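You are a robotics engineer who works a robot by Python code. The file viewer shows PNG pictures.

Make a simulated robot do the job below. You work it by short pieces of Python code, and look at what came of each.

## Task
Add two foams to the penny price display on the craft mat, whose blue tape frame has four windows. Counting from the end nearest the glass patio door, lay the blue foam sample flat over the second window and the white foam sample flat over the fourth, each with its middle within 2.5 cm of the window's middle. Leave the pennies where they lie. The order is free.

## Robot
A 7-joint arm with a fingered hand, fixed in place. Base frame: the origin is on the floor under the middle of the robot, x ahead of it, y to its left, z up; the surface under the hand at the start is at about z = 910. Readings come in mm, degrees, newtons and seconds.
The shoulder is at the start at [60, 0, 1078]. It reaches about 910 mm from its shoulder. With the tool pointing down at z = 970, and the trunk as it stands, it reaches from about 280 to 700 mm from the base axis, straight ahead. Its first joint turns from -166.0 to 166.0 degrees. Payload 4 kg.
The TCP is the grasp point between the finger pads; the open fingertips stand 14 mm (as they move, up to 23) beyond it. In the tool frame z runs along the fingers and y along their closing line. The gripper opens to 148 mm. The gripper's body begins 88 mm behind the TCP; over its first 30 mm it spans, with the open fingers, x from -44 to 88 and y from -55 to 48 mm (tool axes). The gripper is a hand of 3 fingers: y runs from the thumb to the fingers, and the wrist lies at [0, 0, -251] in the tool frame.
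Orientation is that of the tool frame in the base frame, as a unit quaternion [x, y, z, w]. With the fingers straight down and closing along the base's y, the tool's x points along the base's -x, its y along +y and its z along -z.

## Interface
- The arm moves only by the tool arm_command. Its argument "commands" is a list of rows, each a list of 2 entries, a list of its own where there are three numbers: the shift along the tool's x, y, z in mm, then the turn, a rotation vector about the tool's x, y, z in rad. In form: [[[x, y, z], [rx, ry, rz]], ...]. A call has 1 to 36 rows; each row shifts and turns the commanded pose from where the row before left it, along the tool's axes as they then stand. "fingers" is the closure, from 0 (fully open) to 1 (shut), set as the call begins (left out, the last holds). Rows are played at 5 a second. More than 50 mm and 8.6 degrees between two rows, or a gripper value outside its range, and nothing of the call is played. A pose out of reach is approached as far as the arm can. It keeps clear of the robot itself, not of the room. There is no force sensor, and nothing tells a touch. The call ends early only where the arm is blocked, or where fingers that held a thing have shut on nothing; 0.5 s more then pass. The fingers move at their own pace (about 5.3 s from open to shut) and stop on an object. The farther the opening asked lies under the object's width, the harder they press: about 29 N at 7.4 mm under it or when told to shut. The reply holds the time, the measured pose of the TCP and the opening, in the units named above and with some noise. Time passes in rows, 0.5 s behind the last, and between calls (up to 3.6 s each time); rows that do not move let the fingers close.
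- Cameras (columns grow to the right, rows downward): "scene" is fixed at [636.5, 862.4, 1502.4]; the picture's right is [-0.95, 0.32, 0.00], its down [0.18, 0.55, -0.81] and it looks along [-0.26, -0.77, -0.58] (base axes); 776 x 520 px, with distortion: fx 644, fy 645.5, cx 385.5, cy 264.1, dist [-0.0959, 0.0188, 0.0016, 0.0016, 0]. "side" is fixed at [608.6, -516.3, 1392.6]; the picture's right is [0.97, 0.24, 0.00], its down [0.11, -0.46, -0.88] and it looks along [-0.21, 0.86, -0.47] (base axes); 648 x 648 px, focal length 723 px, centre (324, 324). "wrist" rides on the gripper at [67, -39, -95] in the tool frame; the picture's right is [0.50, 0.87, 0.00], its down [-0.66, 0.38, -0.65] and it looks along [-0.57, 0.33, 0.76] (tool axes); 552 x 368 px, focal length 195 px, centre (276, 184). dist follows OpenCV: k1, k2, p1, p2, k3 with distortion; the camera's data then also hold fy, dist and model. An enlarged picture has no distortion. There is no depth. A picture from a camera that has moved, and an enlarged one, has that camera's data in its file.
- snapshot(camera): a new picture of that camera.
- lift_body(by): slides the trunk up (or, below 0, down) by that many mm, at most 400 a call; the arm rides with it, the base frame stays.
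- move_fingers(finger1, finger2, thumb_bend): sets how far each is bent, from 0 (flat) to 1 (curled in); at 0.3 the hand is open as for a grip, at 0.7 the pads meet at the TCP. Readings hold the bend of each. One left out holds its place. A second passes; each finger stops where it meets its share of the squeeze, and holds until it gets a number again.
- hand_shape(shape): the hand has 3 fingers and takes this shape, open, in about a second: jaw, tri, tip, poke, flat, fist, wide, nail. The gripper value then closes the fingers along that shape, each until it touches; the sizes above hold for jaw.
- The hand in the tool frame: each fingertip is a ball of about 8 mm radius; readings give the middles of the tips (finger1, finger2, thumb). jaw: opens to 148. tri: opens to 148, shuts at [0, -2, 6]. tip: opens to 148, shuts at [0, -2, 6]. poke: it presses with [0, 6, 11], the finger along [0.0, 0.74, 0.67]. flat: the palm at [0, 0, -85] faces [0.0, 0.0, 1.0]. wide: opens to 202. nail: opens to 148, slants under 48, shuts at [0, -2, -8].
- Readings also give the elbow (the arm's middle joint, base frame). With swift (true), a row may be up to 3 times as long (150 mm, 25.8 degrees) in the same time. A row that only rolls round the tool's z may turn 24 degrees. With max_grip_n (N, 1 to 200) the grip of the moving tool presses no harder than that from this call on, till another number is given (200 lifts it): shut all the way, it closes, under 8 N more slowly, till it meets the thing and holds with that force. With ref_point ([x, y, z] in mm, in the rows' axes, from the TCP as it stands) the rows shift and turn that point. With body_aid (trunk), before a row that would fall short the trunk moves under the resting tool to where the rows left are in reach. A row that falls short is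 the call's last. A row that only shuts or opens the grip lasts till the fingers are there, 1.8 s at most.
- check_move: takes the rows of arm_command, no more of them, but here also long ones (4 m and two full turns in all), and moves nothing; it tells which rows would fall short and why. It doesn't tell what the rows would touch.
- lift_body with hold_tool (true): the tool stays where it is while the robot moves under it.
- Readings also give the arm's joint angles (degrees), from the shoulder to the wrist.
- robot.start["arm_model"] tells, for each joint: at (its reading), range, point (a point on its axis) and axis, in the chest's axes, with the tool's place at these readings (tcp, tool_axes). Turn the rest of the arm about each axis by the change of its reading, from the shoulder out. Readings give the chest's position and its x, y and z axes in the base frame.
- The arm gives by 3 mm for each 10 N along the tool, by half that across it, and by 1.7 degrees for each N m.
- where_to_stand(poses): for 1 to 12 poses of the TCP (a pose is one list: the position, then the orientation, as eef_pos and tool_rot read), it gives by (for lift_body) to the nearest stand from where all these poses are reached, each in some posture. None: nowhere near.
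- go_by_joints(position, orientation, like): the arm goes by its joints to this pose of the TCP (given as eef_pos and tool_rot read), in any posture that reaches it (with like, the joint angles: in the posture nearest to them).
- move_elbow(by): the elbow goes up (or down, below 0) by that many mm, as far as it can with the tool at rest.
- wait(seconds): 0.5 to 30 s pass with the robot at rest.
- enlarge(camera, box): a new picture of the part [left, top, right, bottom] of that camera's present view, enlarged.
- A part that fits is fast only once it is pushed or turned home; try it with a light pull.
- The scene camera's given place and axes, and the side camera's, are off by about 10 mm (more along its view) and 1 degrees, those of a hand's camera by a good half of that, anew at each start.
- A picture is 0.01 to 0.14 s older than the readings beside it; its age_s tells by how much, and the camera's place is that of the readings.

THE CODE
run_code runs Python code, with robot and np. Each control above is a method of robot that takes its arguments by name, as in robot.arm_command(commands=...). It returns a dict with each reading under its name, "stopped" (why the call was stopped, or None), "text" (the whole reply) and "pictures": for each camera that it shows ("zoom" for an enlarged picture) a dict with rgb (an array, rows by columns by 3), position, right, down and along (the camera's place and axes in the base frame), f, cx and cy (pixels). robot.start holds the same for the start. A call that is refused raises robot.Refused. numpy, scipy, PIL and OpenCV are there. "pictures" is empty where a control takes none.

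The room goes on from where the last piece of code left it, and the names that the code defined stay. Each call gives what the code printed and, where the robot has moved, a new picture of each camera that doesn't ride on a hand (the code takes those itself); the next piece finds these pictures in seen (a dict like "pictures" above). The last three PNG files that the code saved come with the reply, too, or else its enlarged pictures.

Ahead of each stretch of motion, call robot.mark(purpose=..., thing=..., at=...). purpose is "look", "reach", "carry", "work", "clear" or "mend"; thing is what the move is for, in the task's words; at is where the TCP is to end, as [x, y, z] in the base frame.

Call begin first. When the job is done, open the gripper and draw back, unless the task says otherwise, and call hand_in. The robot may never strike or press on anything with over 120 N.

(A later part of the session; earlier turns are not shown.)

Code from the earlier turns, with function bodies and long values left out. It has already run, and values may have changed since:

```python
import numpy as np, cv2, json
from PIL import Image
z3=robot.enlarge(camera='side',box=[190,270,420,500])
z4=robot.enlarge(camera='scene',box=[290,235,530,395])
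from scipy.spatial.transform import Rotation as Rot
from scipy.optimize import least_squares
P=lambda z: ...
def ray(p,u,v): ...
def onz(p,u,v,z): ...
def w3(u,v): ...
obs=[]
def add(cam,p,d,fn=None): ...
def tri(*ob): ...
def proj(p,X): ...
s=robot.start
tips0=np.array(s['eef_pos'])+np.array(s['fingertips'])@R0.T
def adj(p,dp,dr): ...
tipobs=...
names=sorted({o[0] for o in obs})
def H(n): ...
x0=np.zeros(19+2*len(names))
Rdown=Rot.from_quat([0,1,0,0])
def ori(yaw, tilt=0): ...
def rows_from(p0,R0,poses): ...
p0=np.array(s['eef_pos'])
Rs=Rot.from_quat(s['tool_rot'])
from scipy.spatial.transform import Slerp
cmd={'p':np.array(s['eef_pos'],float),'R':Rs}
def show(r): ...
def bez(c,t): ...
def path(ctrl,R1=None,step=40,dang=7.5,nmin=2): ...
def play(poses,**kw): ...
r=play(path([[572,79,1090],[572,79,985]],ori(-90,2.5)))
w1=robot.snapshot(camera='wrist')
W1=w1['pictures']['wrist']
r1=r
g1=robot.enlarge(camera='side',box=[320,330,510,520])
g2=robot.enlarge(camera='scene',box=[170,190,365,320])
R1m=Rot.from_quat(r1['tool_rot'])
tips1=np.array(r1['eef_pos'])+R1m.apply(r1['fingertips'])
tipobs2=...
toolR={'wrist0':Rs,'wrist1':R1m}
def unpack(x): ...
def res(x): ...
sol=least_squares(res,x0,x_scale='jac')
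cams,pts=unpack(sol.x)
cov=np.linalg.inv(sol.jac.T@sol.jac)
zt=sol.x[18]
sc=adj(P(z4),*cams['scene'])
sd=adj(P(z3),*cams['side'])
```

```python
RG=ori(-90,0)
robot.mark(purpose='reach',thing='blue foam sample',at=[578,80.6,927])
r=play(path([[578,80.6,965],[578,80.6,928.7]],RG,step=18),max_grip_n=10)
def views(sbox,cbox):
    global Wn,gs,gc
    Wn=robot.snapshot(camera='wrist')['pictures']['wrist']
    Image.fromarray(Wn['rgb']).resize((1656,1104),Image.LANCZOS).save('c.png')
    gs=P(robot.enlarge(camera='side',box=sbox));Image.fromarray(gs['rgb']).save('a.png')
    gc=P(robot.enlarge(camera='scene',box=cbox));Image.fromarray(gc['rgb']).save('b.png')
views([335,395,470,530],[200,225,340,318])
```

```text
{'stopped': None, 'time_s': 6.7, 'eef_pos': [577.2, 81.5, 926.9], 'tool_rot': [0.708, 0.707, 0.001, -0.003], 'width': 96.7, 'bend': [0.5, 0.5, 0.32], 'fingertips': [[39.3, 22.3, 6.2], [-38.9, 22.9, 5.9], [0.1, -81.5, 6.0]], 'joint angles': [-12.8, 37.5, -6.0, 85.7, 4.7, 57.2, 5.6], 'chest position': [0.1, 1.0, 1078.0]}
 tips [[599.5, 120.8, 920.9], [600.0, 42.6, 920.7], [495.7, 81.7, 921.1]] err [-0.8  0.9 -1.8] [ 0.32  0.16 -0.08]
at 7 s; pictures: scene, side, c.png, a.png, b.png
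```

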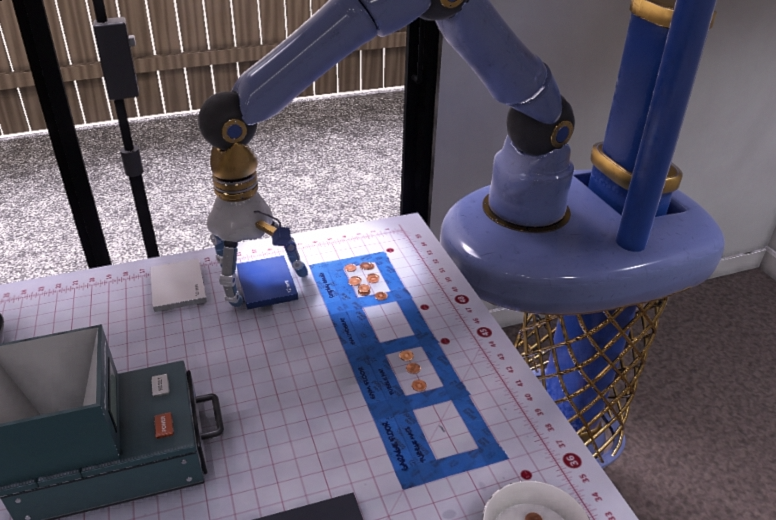

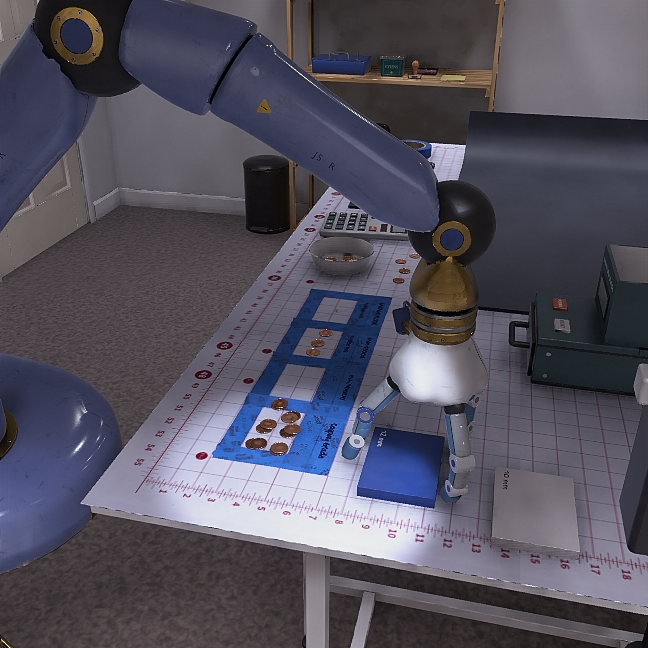

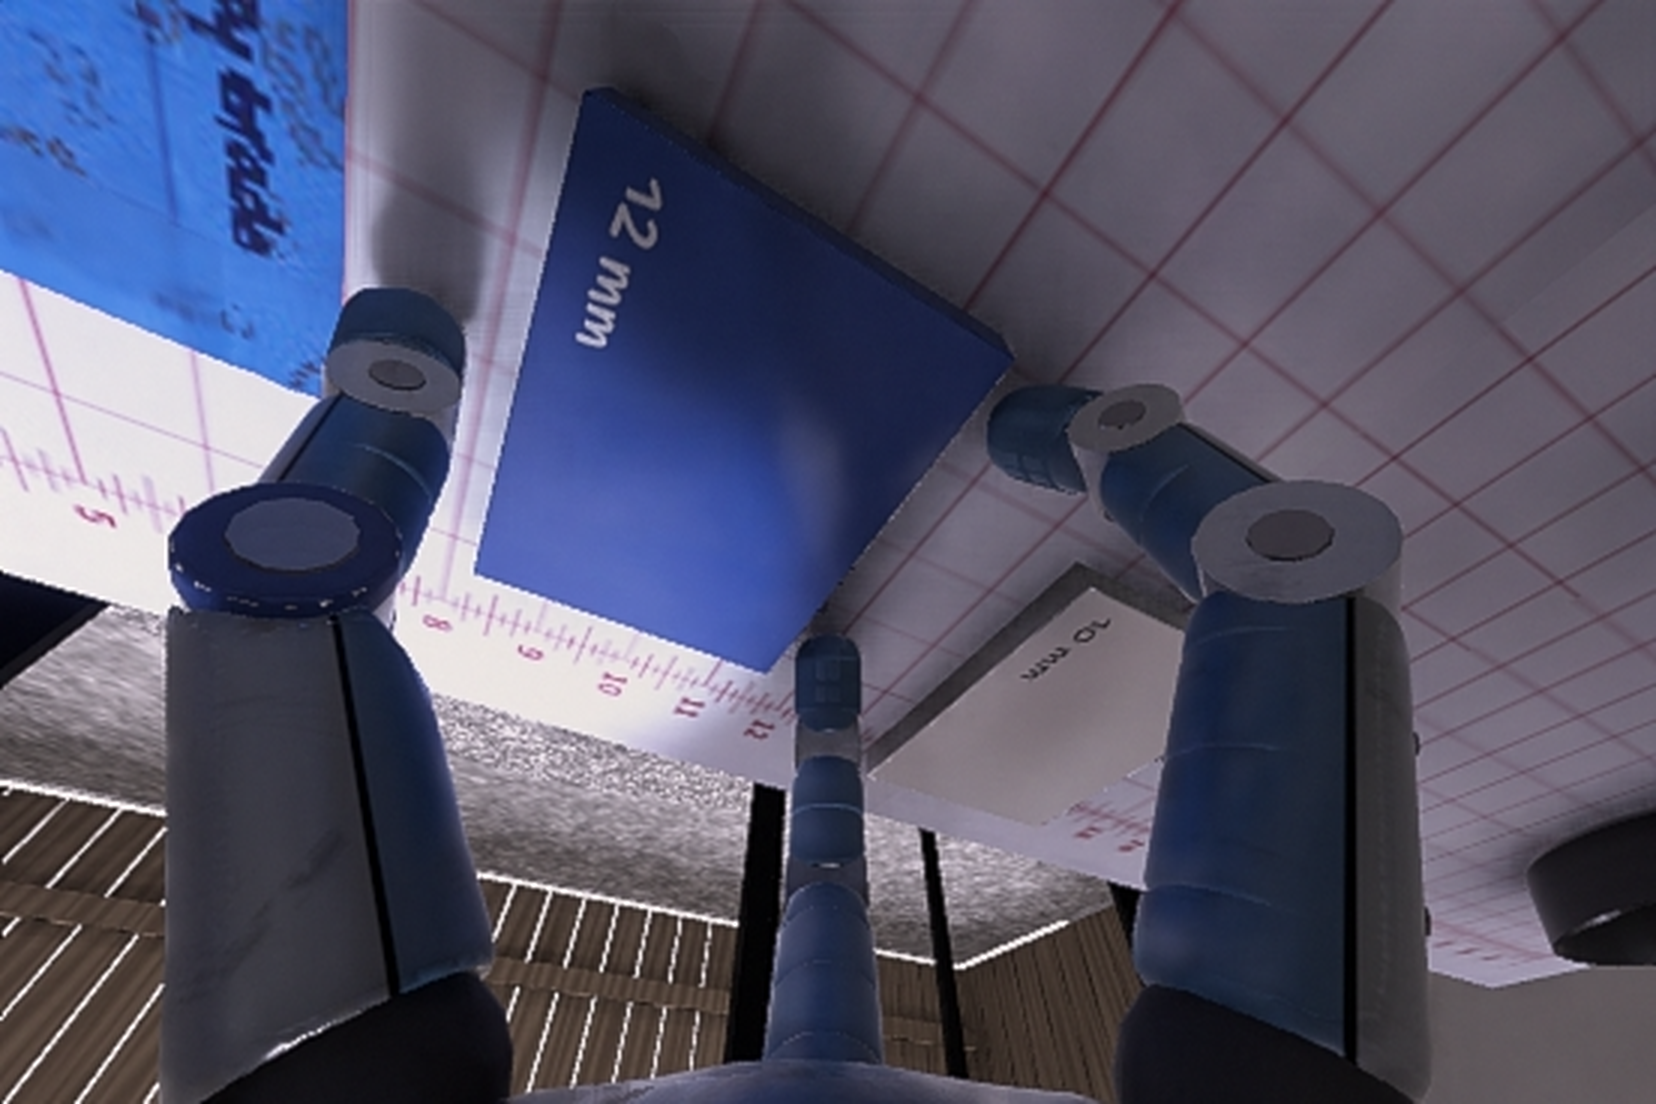

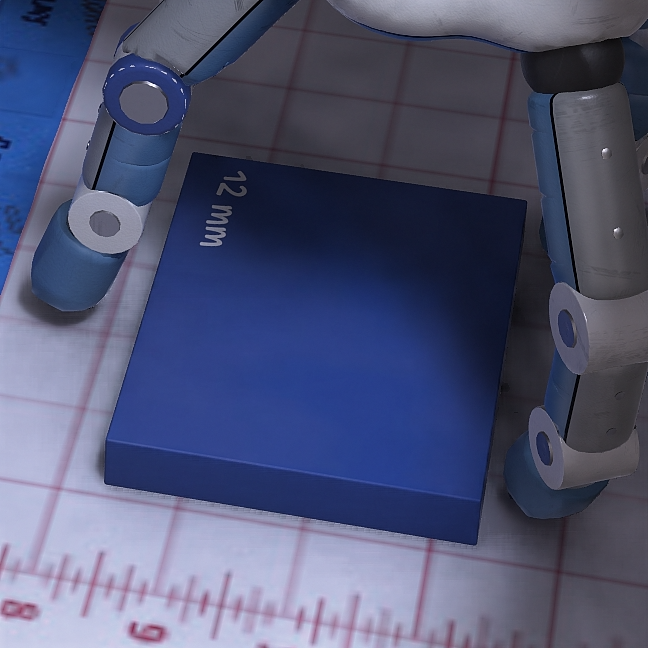

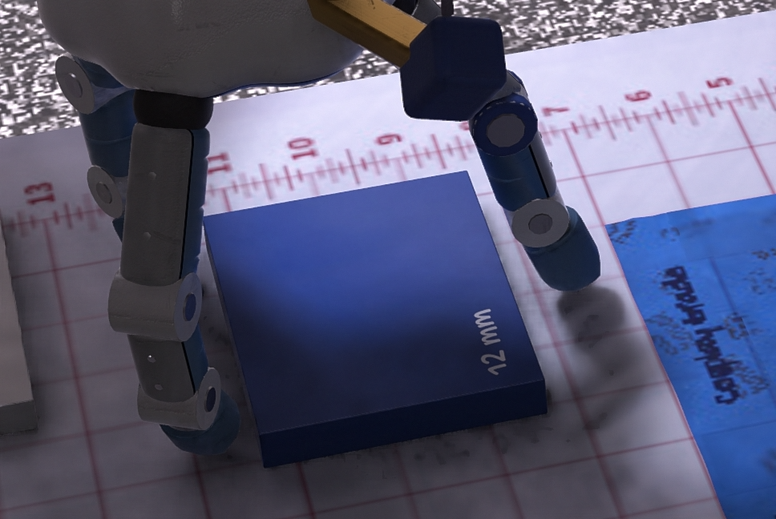

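```python
W2=Wn;r2=r;toolR['wrist2']=Rot.from_quat(r['tool_rot'])
add('wrist2',W2,{'b_mp':(586,92),'b_pp':(1015,361),'b_pm':(766,673),'b_mm':(474,573),'h_mm':(873,777),'h_mp':(1093,586)},w3)
tips2=np.array(r['eef_pos'])+toolR['wrist2'].apply(r['fingertips'])
print('thumb tri',tri((adj(gs,*cams['side']),70,274),(adj(gc,*cams['scene']),567,258)),tips2[2])
tipobs2+=[('side',gs,tips2[2],70,274),('scene',gc,tips2[2],567,258)]
sol=least_squares(res,x0,x_scale='jac');cams,pts=unpack(sol.x)
cov=np.linalg.inv(sol.jac.T@sol.jac)
print('cost',sol.cost,len(sol.fun),'z',sol.x[18],np.sqrt(cov[18,18]))
for c in cams:print(c,cams[c][0].round(1),np.degrees(cams[c][1]).round(2))
for n in names:print(n,pts[n].round(1))
print('thumb tri',tri((adj(gs,*cams['side']),70,274),(adj(gc,*cams['scene']),567,258)),tips2[2])
```

```text
thumb tri (array([495.401086  ,  80.30119386, 923.71409395]), [np.float64(0.11777451639904446), np.float64(0.11777451639889108)]) [495.6836122   81.74847406 921.13139694]
cost 56.32684675119385 185 z 911.3407906764608 0.6920877604888435
side [-0.1  6.3 -4.2] [ 0.31 -0.38 -0.02]
scene [0.1 5.2 3. ] [ 0.12  0.87 -0.24]
wrist0 [-2.3  2.5  1.1] [-0.63  0.04 -0.36]
wrist1 [2.5 2.3 1.3] [ 0.06  0.63 -0.36]
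wrist2 [2.5 2.3 1.2] [ 0.04  0.63 -0.36]
b_mm [513.5  30.2 923.3]
b_mp [513.4 130.7 923.3]
b_pm [588.9  29.7 923.3]
b_pp [588.4 130.8 923.3]
f_pm [479.   51.9 911.5]
f_pp [477.4 483.3 911.5]
h_mm [643.6  -4.4 921.3]
h_mp [642.7  96.9 921.3]
h_pm [718.7  -4.1 921.3]
h_pp [718.9  97.5 921.3]
w2_mm [377.5 178.5 911.5]
w2_mp [377.5 254.9 911.5]
w2_pm [429.6 178.3 911.5]
w2_pp [428.5 255.7 911.5]
w3_mm [377.4 279.7 911.5]
w3_mp [377.1 355.9 911.5]
w3_pm [428.8 280.  911.5]
w3_pp [428.1 356.9 911.5]
w4_mm [377.3 381.  911.5]
w4_mp [376.5 458.2 911.5]
w4_pm [428.5 381.9 911.5]
w4_pp [428.5 458.  911.5]
thumb tri (array([495.7203267 ,  80.43010704, 923.59638923]), [np.float64(0.06448953228479712), np.float64(0.06448953228481911)]) [495.6836122   81.74847406 921.13139694]
at 7 s; pictures: none, as the robot has not moved
```

```python
r=play([([577.5,80.2,927.3],RG)])
r=robot.move_fingers(finger1=0.525,finger2=0.525,thumb_bend=0.45);show(r)
views([335,395,470,530],[200,225,340,318])
```

```text
{'stopped': None, 'time_s': 7.2, 'eef_pos': [578.2, 81.0, 925.1], 'tool_rot': [0.708, 0.707, 0.001, -0.003], 'width': 96.7, 'bend': [0.5, 0.5, 0.32], 'fingertips': [[39.3, 22.3, 6.2], [-38.9, 22.9, 5.9], [0.1, -81.5, 6.0]], 'joint angles': [-12.8, 37.6, -6.0, 85.8, 4.7, 57.0, 5.6], 'chest position': [0.2, 1.0, 1078.0]}
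 tips [[600.5, 120.3, 919.1], [601.0, 42.1, 918.9], [496.7, 81.2, 919.3]] err [ 0.7  0.8 -2.2] [ 0.32  0.16 -0.08]
{'stopped': None, 'time_s': 8.5, 'eef_pos': [578.2, 81.0, 925.3], 'tool_rot': [0.708, 0.707, 0.001, -0.003], 'width': 82.0, 'bend': [0.52, 0.52, 0.43], 'fingertips': [[35.6, 21.1, 5.9], [-36.6, 20.6, 5.2], [-0.3, -69.5, 7.0]], 'joint angles': [-12.8, 37.6, -6.0, 85.8, 4.7, 57.0, 5.6], 'chest position': [0.2, 1.0, 1078.0]}
 tips [[599.3, 116.6, 919.5], [598.7, 44.4, 919.8], [508.7, 80.8, 918.5]] err [ 0.7  0.8 -2. ] [ 0.32  0.16 -0.08]
at 8 s; pictures: scene, side, c.png, a.png, b.png
```

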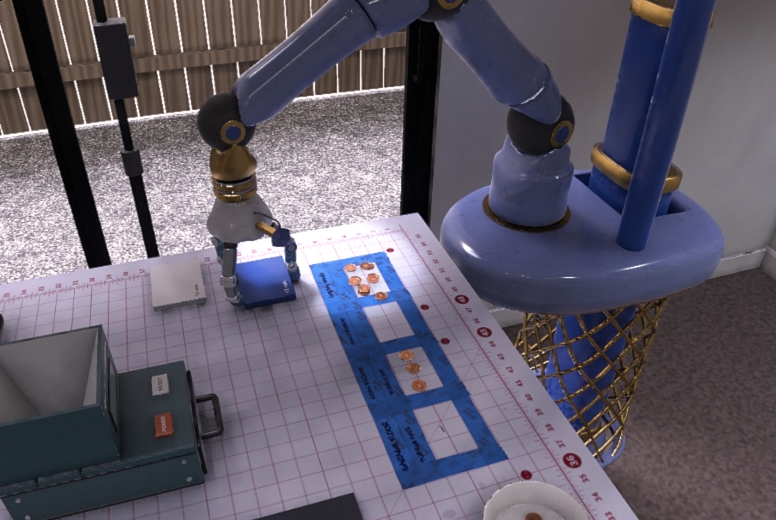

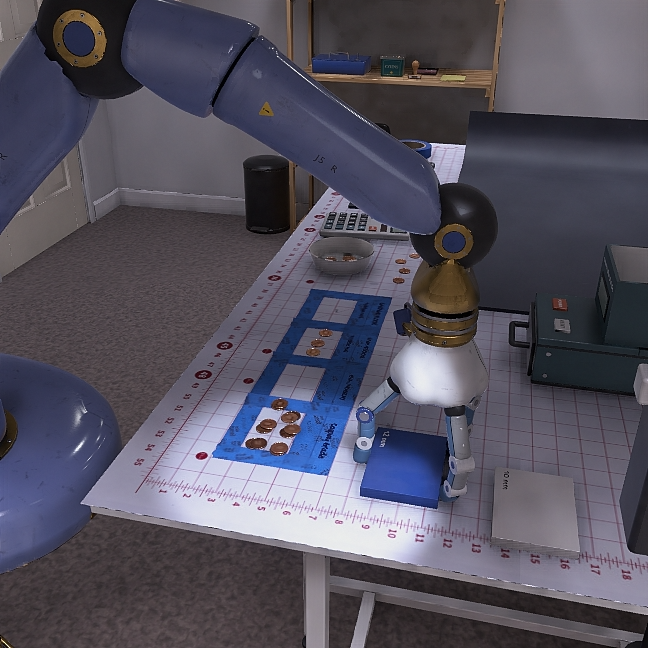

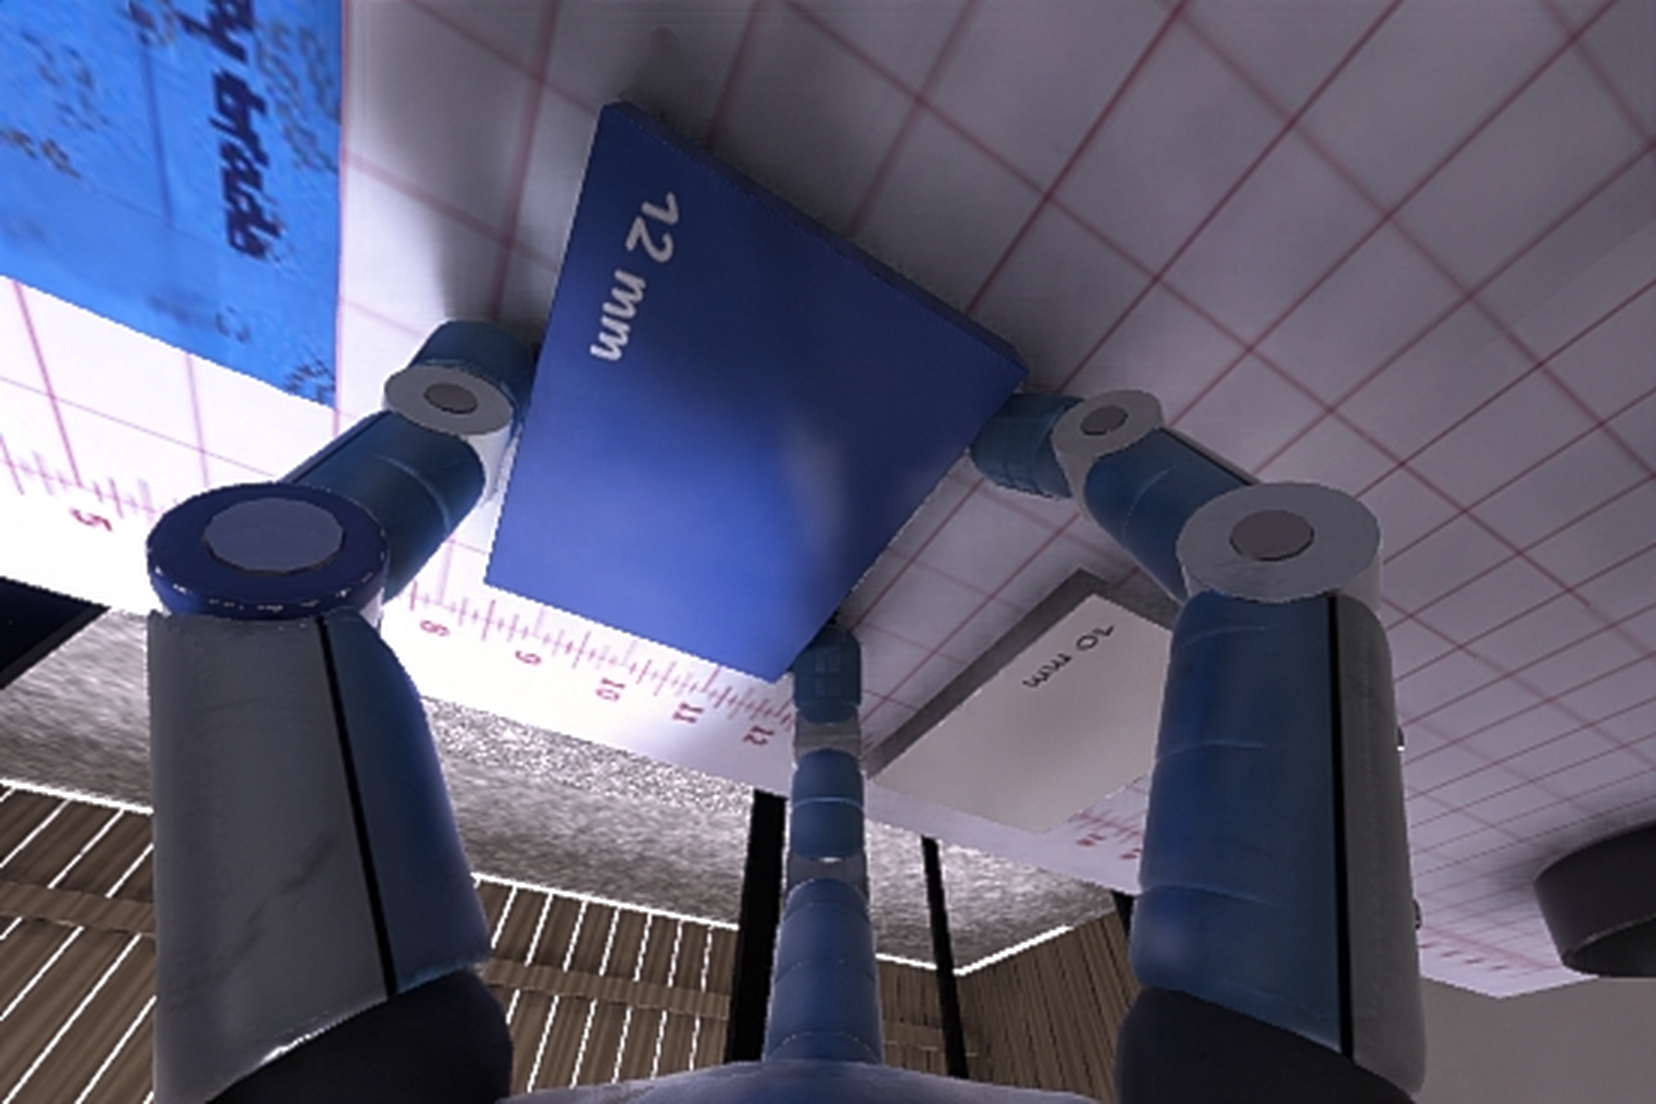

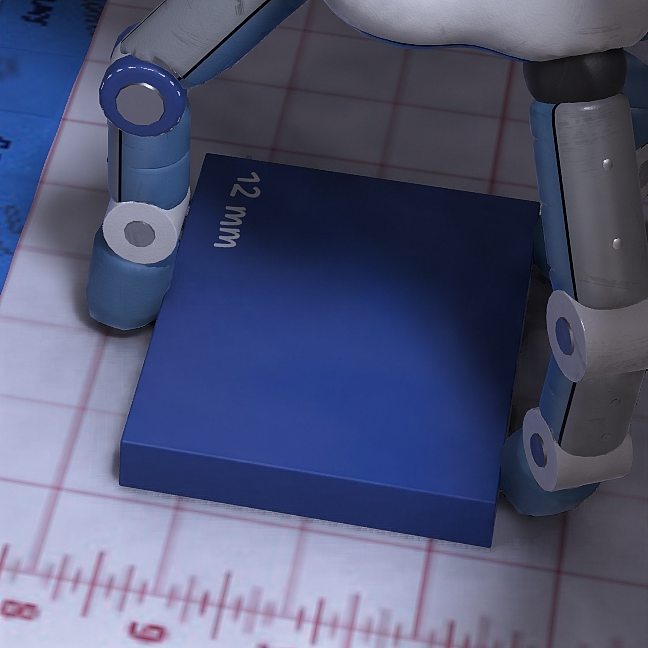

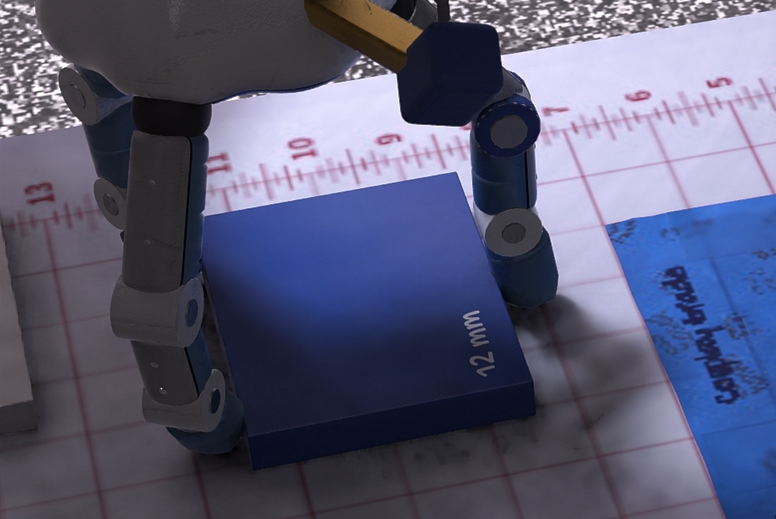

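```python
r=robot.move_fingers(thumb_bend=0.5);show(r)
views([335,395,470,530],[200,225,340,318])
```

```text
{'stopped': None, 'time_s': 9.4, 'eef_pos': [578.2, 81.0, 925.4], 'tool_rot': [0.708, 0.707, 0.001, -0.003], 'width': 70.5, 'bend': [0.52, 0.52, 0.48], 'fingertips': [[35.6, 21.1, 5.9], [-36.6, 20.6, 5.2], [-0.5, -57.3, 8.2]], 'joint angles': [-12.8, 37.6, -6.0, 85.8, 4.7, 57.0, 5.6], 'chest position': [0.2, 1.0, 1078.0]}
 tips [[599.3, 116.6, 919.6], [598.7, 44.4, 919.9], [520.9, 80.6, 917.4]] err [ 0.7  0.8 -1.9] [ 0.32  0.16 -0.08]
at 9 s; pictures: scene, side, c.png, a.png, b.png
```

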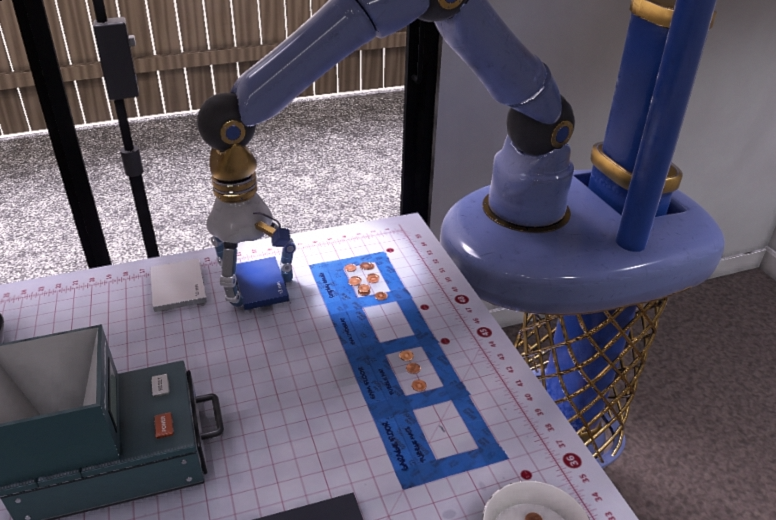

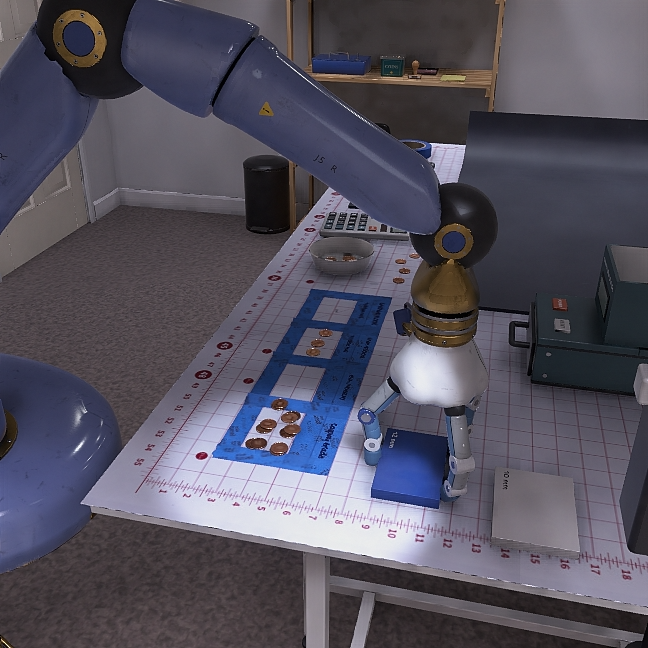

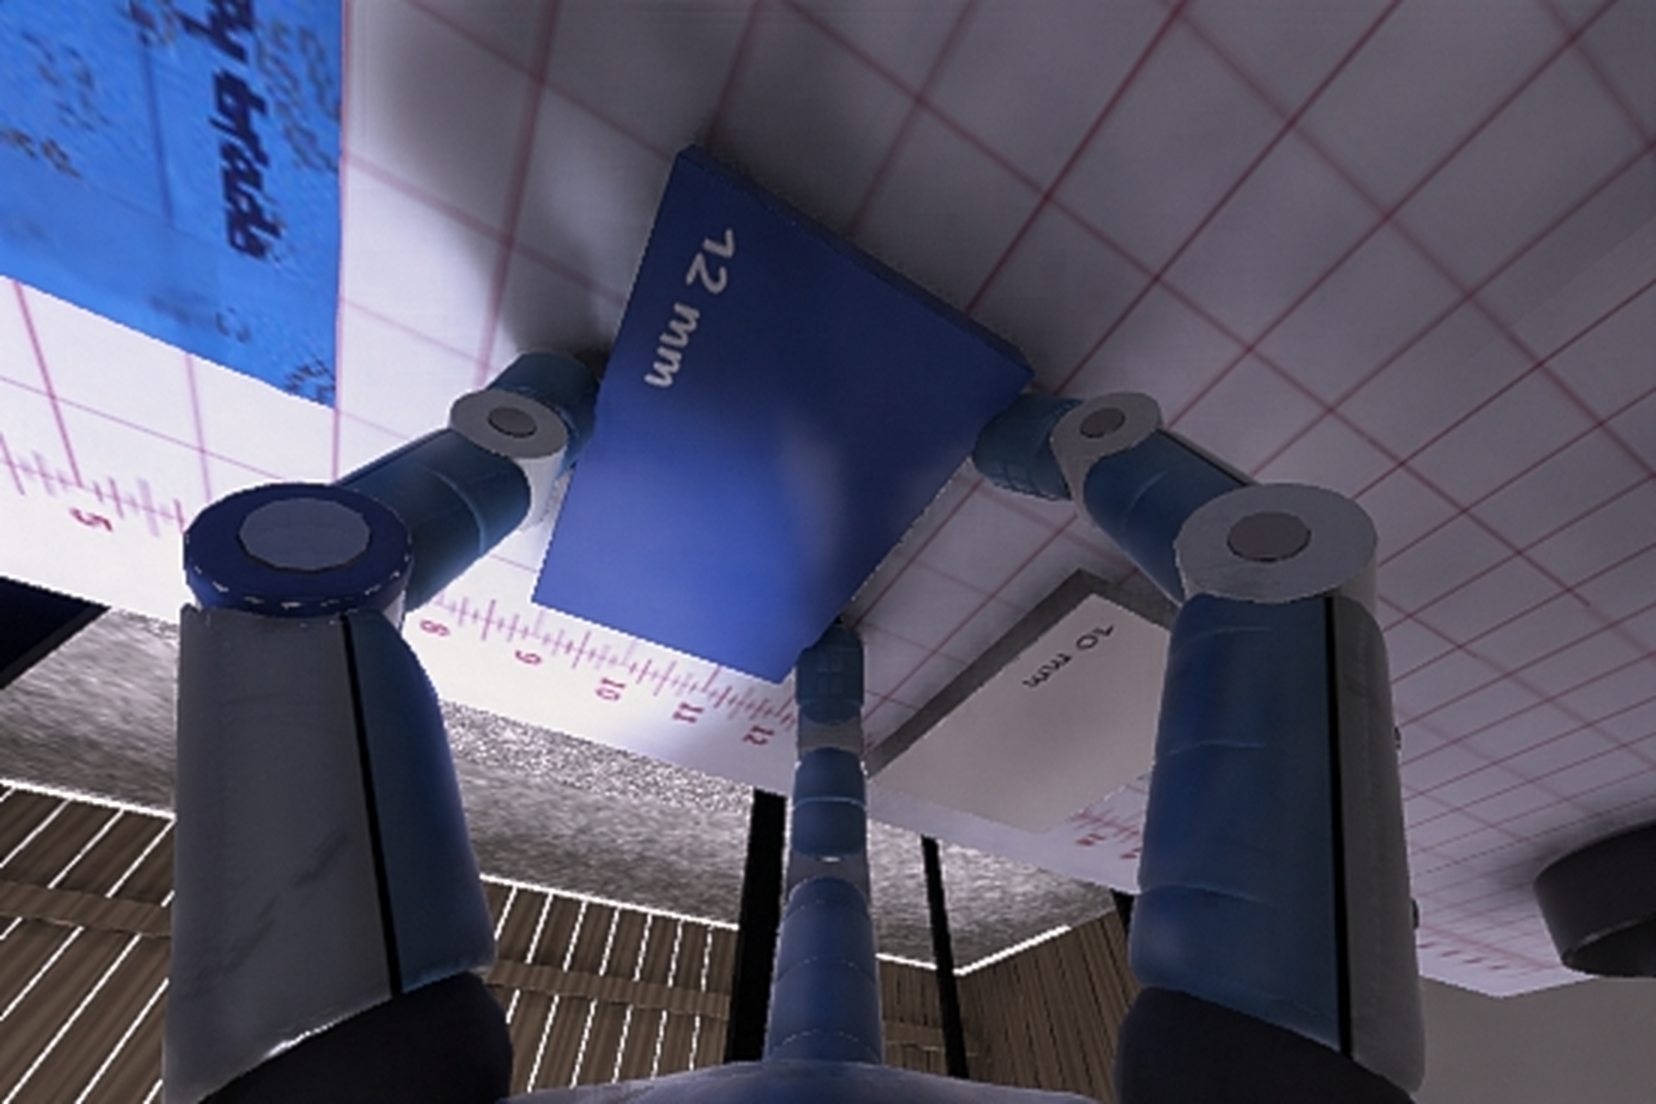

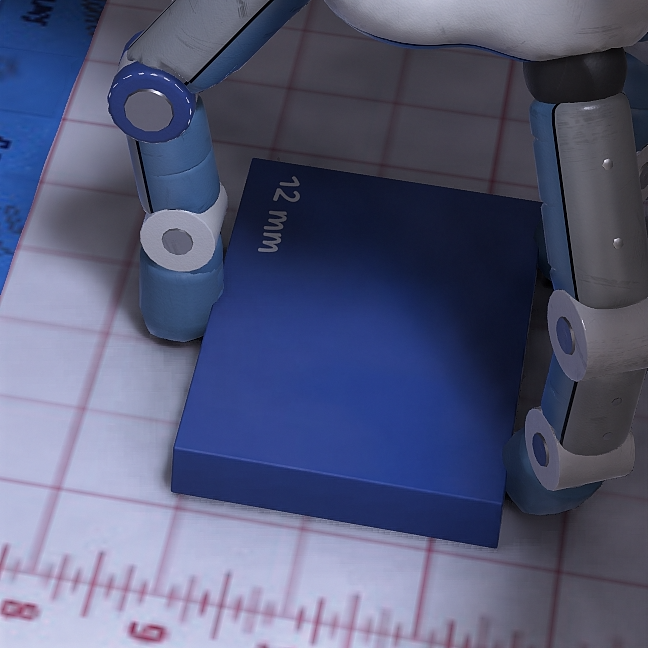

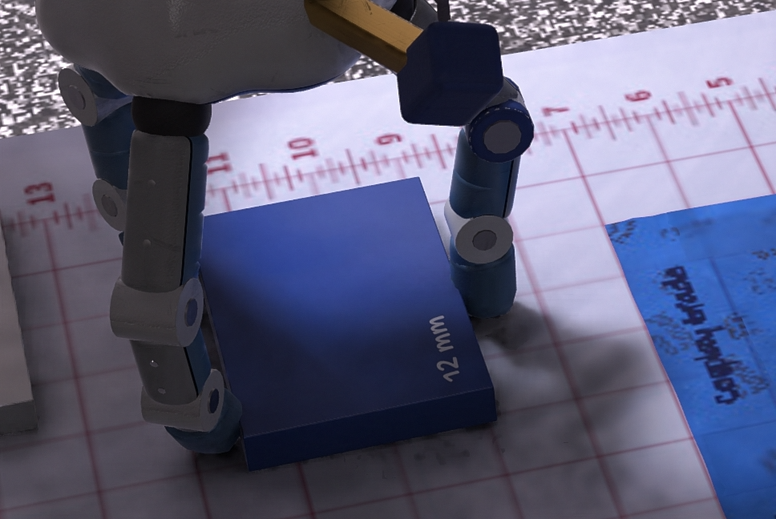

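```python
robot.mark(purpose='carry',thing='blue foam sample',at=[427,227,926])
r=play(path([[577.5,80.2,1000],[427,226.8,1015],[427,226.8,942]],RG,step=30))
views([235,315,370,450],[320,270,460,363])
```

```text
{'stopped': None, 'time_s': 12.5, 'eef_pos': [427.4, 227.4, 941.0], 'tool_rot': [0.708, 0.707, 0.001, -0.003], 'width': 59.0, 'bend': [0.52, 0.53, 0.5], 'fingertips': [[37.1, 19.5, 7.3], [-35.0, 20.0, 5.4], [0.0, -44.8, 5.4]], 'joint angles': [-33.1, 22.7, -1.8, 108.1, 1.4, 49.3, 30.6], 'chest position': [0.1, 1.0, 1078.0]}
 tips [[446.9, 264.5, 933.9], [447.3, 192.4, 935.3], [382.6, 227.5, 935.7]] err [ 0.4  0.6 -1. ] [ 0.32  0.16 -0.08]
at 12 s; pictures: scene, side, c.png, a.png, b.png
```

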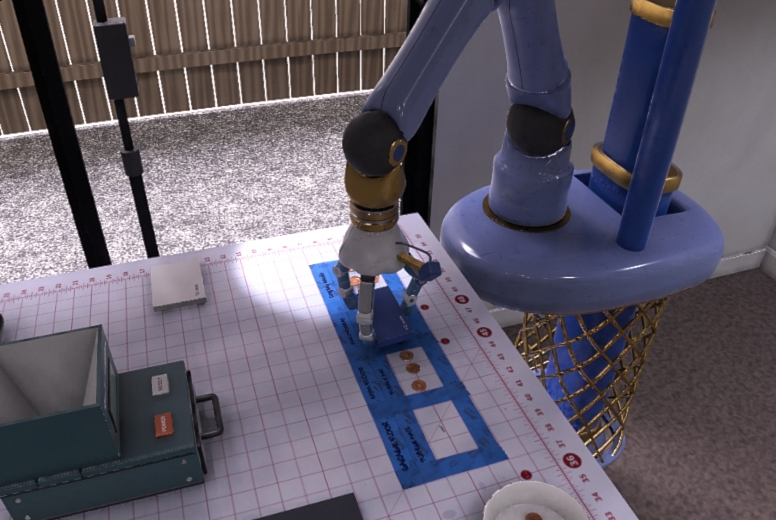

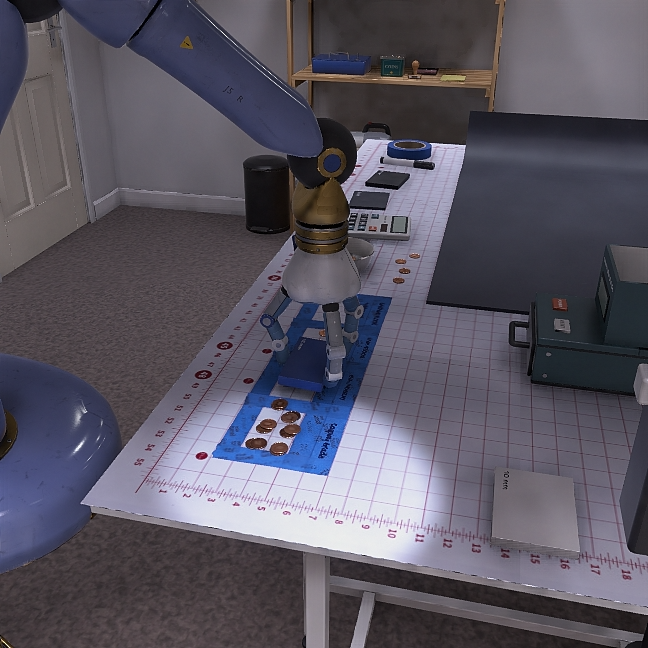

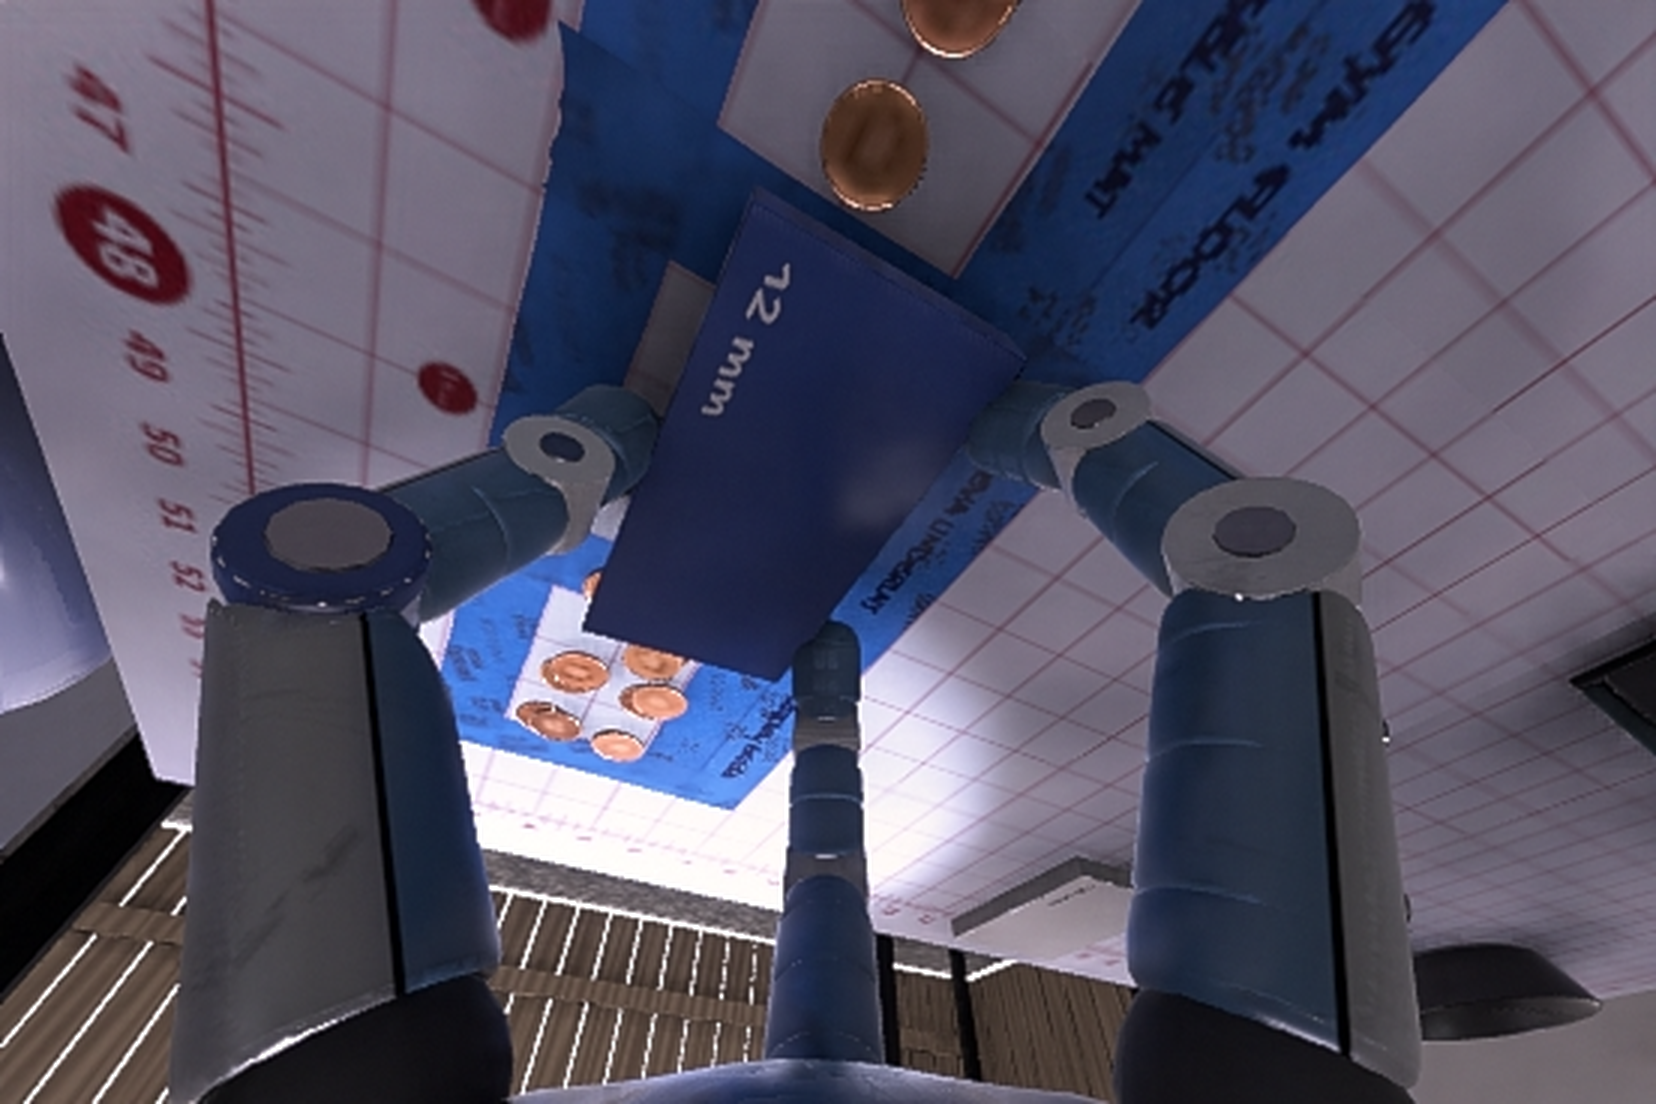

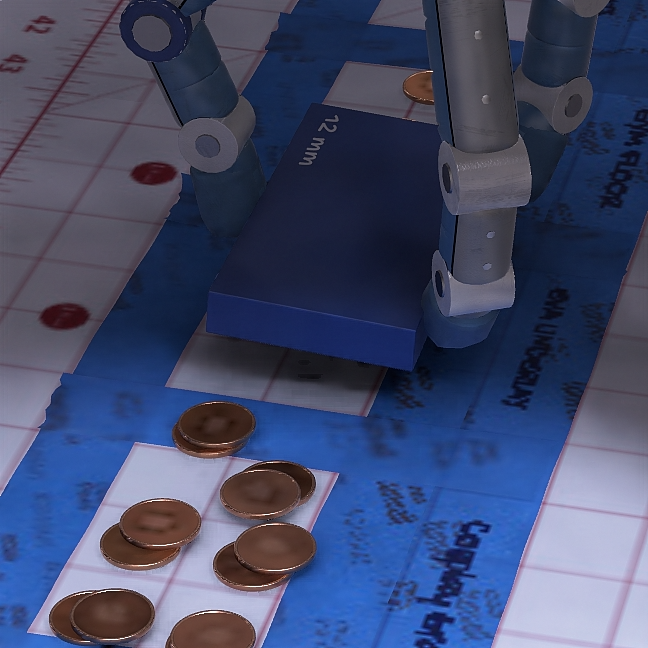

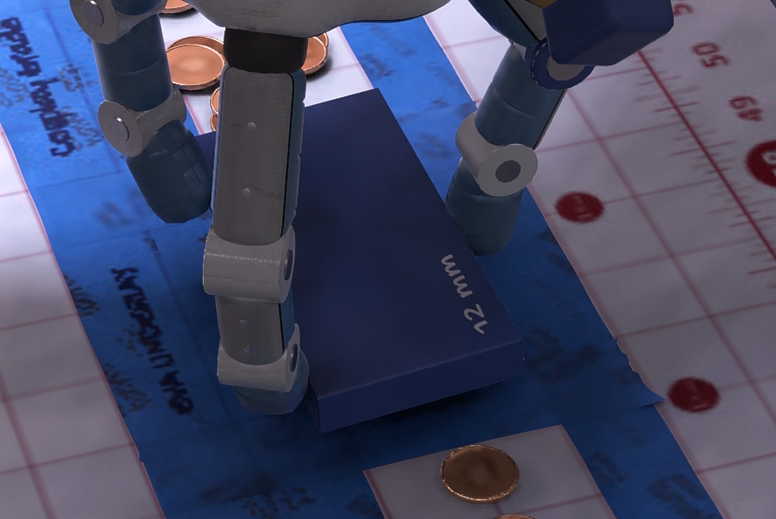

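```python
A=adj(gs,*cams['side']);B=adj(gc,*cams['scene'])
Rm=Rot.from_quat(r['tool_rot']);C=adj(Wn,Rm.apply(sol.x[12:15]),Rm.apply(sol.x[15:18]))
print('mm',tri((A,210,291),(B,377,89)),tri((A,210,291),(B,377,89),(C,*w3(583,629))))
print('mp',tri((A,312,103),(B,522,338)),tri((A,312,103),(B,522,338),(C,*w3(749,203))))
print('pm',tri((A,416,329),(C,*w3(781,681))))
print('pp',tri((B,317,398),(C,*w3(1026,364))))
zt=sol.x[18]
print('pennies',onz(A,217,423,zt+3),onz(B,480,472,zt+1.5),onz(C,*w3(875,145),zt+1.5))
```

```text
mm (array([390.43214029, 176.99714477, 942.14014395]), [np.float64(0.008816761991787993), np.float64(0.008816761991683138)]) (array([390.16660071, 177.08655824, 942.01905217]), [np.float64(0.21929249511690288), np.float64(0.3009141680529203), np.float64(0.47142670968946304)])
mp (array([388.35648053, 277.69947621, 940.60497634]), [np.float64(0.08049028735567176), np.float64(0.08049028735553714)]) (array([387.97014745, 277.54018806, 940.54604742]), [np.float64(0.4871751934292944), np.float64(0.2514568992061755), np.float64(0.7128807520965933)])
pm (array([441.55422379, 178.75109131, 938.22513751]), [np.float64(0.03775847190537288), np.float64(0.03775847190546712)])
pp (array([439.77939239, 278.18556717, 936.16886397]), [np.float64(0.01725633268367066), np.float64(0.017256332683533167)])
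pennies [396.08875604 162.11958874 914.34079068] [402.68323616 290.58922527 912.84079068] [401.80877143 290.63372985 912.84079068]
at 12 s; pictures: none, as the robot has not moved
```

```python
r=play(path([[427,225.8,936],[427,225.6,927.3]],ori(-91,0),step=7))
robot.mark(purpose='clear',thing='blue foam sample',at=[432,226,960])
r=robot.move_fingers(thumb_bend=0.3);show(r)
for i in range(4):
    if r['fingertips'][2][1]<-78:break
    r=robot.wait(seconds=0.5);show(r)
views([235,315,370,450],[320,270,460,363])
```

```text
{'stopped': None, 'time_s': 13.8, 'eef_pos': [426.3, 226.0, 927.7], 'tool_rot': [0.712, 0.702, 0.001, -0.001], 'width': 58.3, 'bend': [0.52, 0.53, 0.5], 'fingertips': [[36.6, 18.1, 6.9], [-35.3, 18.5, 6.7], [0.0, -44.8, 5.4]], 'joint angles': [-33.3, 23.8, -2.0, 109.3, 1.3, 46.8, 31.4], 'chest position': [0.1, 1.0, 1078.0]}
 tips [[444.9, 262.4, 920.9], [444.3, 190.5, 920.9], [381.5, 226.6, 922.3]] err [-0.7  0.4  0.4] [ 0.16 -0.    0.19]
{'stopped': None, 'time_s': 15.0, 'eef_pos': [426.3, 226.0, 927.9], 'tool_rot': [0.712, 0.702, 0.0, -0.001], 'width': 74.0, 'bend': [0.52, 0.52, 0.47], 'fingertips': [[36.2, 19.6, 5.7], [-35.0, 19.7, 5.8], [0.0, -61.9, 8.1]], 'joint angles': [-33.2, 23.8, -2.0, 109.2, 1.3, 46.9, 31.4], 'chest position': [0.2, 1.0, 1078.0]}
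 tips [[446.4, 261.9, 922.2], [445.5, 190.7, 922.0], [364.4, 226.9, 919.9]] err [-0.7  0.4  0.6] [0.08 0.08 0.19]
{'stopped': None, 'time_s': 15.5, 'eef_pos': [426.2, 226.0, 927.7], 'tool_rot': [0.712, 0.702, 0.0, -0.001], 'width': 75.4, 'bend': [0.53, 0.53, 0.47], 'fingertips': [[34.1, 17.8, 5.1], [-35.8, 19.3, 5.4], [0.0, -64.2, 8.0]], 'joint angles': [-33.3, 23.8, -2.0, 109.2, 1.3, 46.9, 31.4], 'chest position': [0.2, 1.0, 1078.0]}
 tips [[444.5, 259.9, 922.6], [445.0, 189.9, 922.2], [362.0, 226.9, 919.8]] err [-0.8  0.4  0.4] [0.08 0.08 0.19]
{'stopped': None, 'time_s': 16.0, 'eef_pos': [426.2, 226.0, 927.6], 'tool_rot': [0.712, 0.702, 0.0, -0.001], 'width': 83.7, 'bend': [0.52, 0.51, 0.47], 'fingertips': [[35.9, 22.1, 6.0], [-36.7, 22.6, 5.4], [-0.2, -69.9, 8.1]], 'joint angles': [-33.3, 23.8, -2.0, 109.3, 1.3, 46.8, 31.4], 'chest position': [0.2, 1.0, 1078.0]}
 tips [[448.8, 261.6, 921.6], [448.3, 189.0, 922.1], [356.3, 226.8, 919.6]] err [-0.8  0.4  0.3] [0.08 0.08 0.19]
{'stopped': None, 'time_s': 16.5, 'eef_pos': [426.2, 226.0, 927.6], 'tool_rot': [0.712, 0.702, 0.0, -0.001], 'width': 88.7, 'bend': [0.52, 0.52, 0.34], 'fingertips': [[35.8, 20.9, 6.1], [-35.8, 21.3, 5.5], [1.0, -76.7, 7.9]], 'joint angles': [-33.3, 23.8, -2.0, 109.2, 1.3, 46.8, 31.4], 'chest position': [0.2, 1.0, 1078.0]}
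 tips [[447.6, 261.5, 921.5], [447.0, 189.9, 922.0], [349.5, 228.1, 919.8]] err [-0.8  0.4  0.3] [0.08 0.08 0.19]
{'stopped': None, 'time_s': 17.1, 'eef_pos': [426.2, 226.0, 927.6], 'tool_rot': [0.712, 0.702, 0.0, -0.001], 'width': 93.1, 'bend': [0.52, 0.52, 0.33], 'fingertips': [[35.8, 20.9, 6.1], [-35.8, 21.3, 5.5], [-0.5, -80.7, 5.9]], 'joint angles': [-33.3, 23.8, -2.0, 109.2, 1.3, 46.8, 31.4], 'chest position': [0.2, 1.0, 1078.0]}
 tips [[447.6, 261.5, 921.5], [447.0, 189.9, 922.0], [345.5, 226.6, 921.8]] err [-0.8  0.4  0.3] [0.08 0.08 0.19]
at 17 s; pictures: scene, side, c.png, a.png, b.png
```

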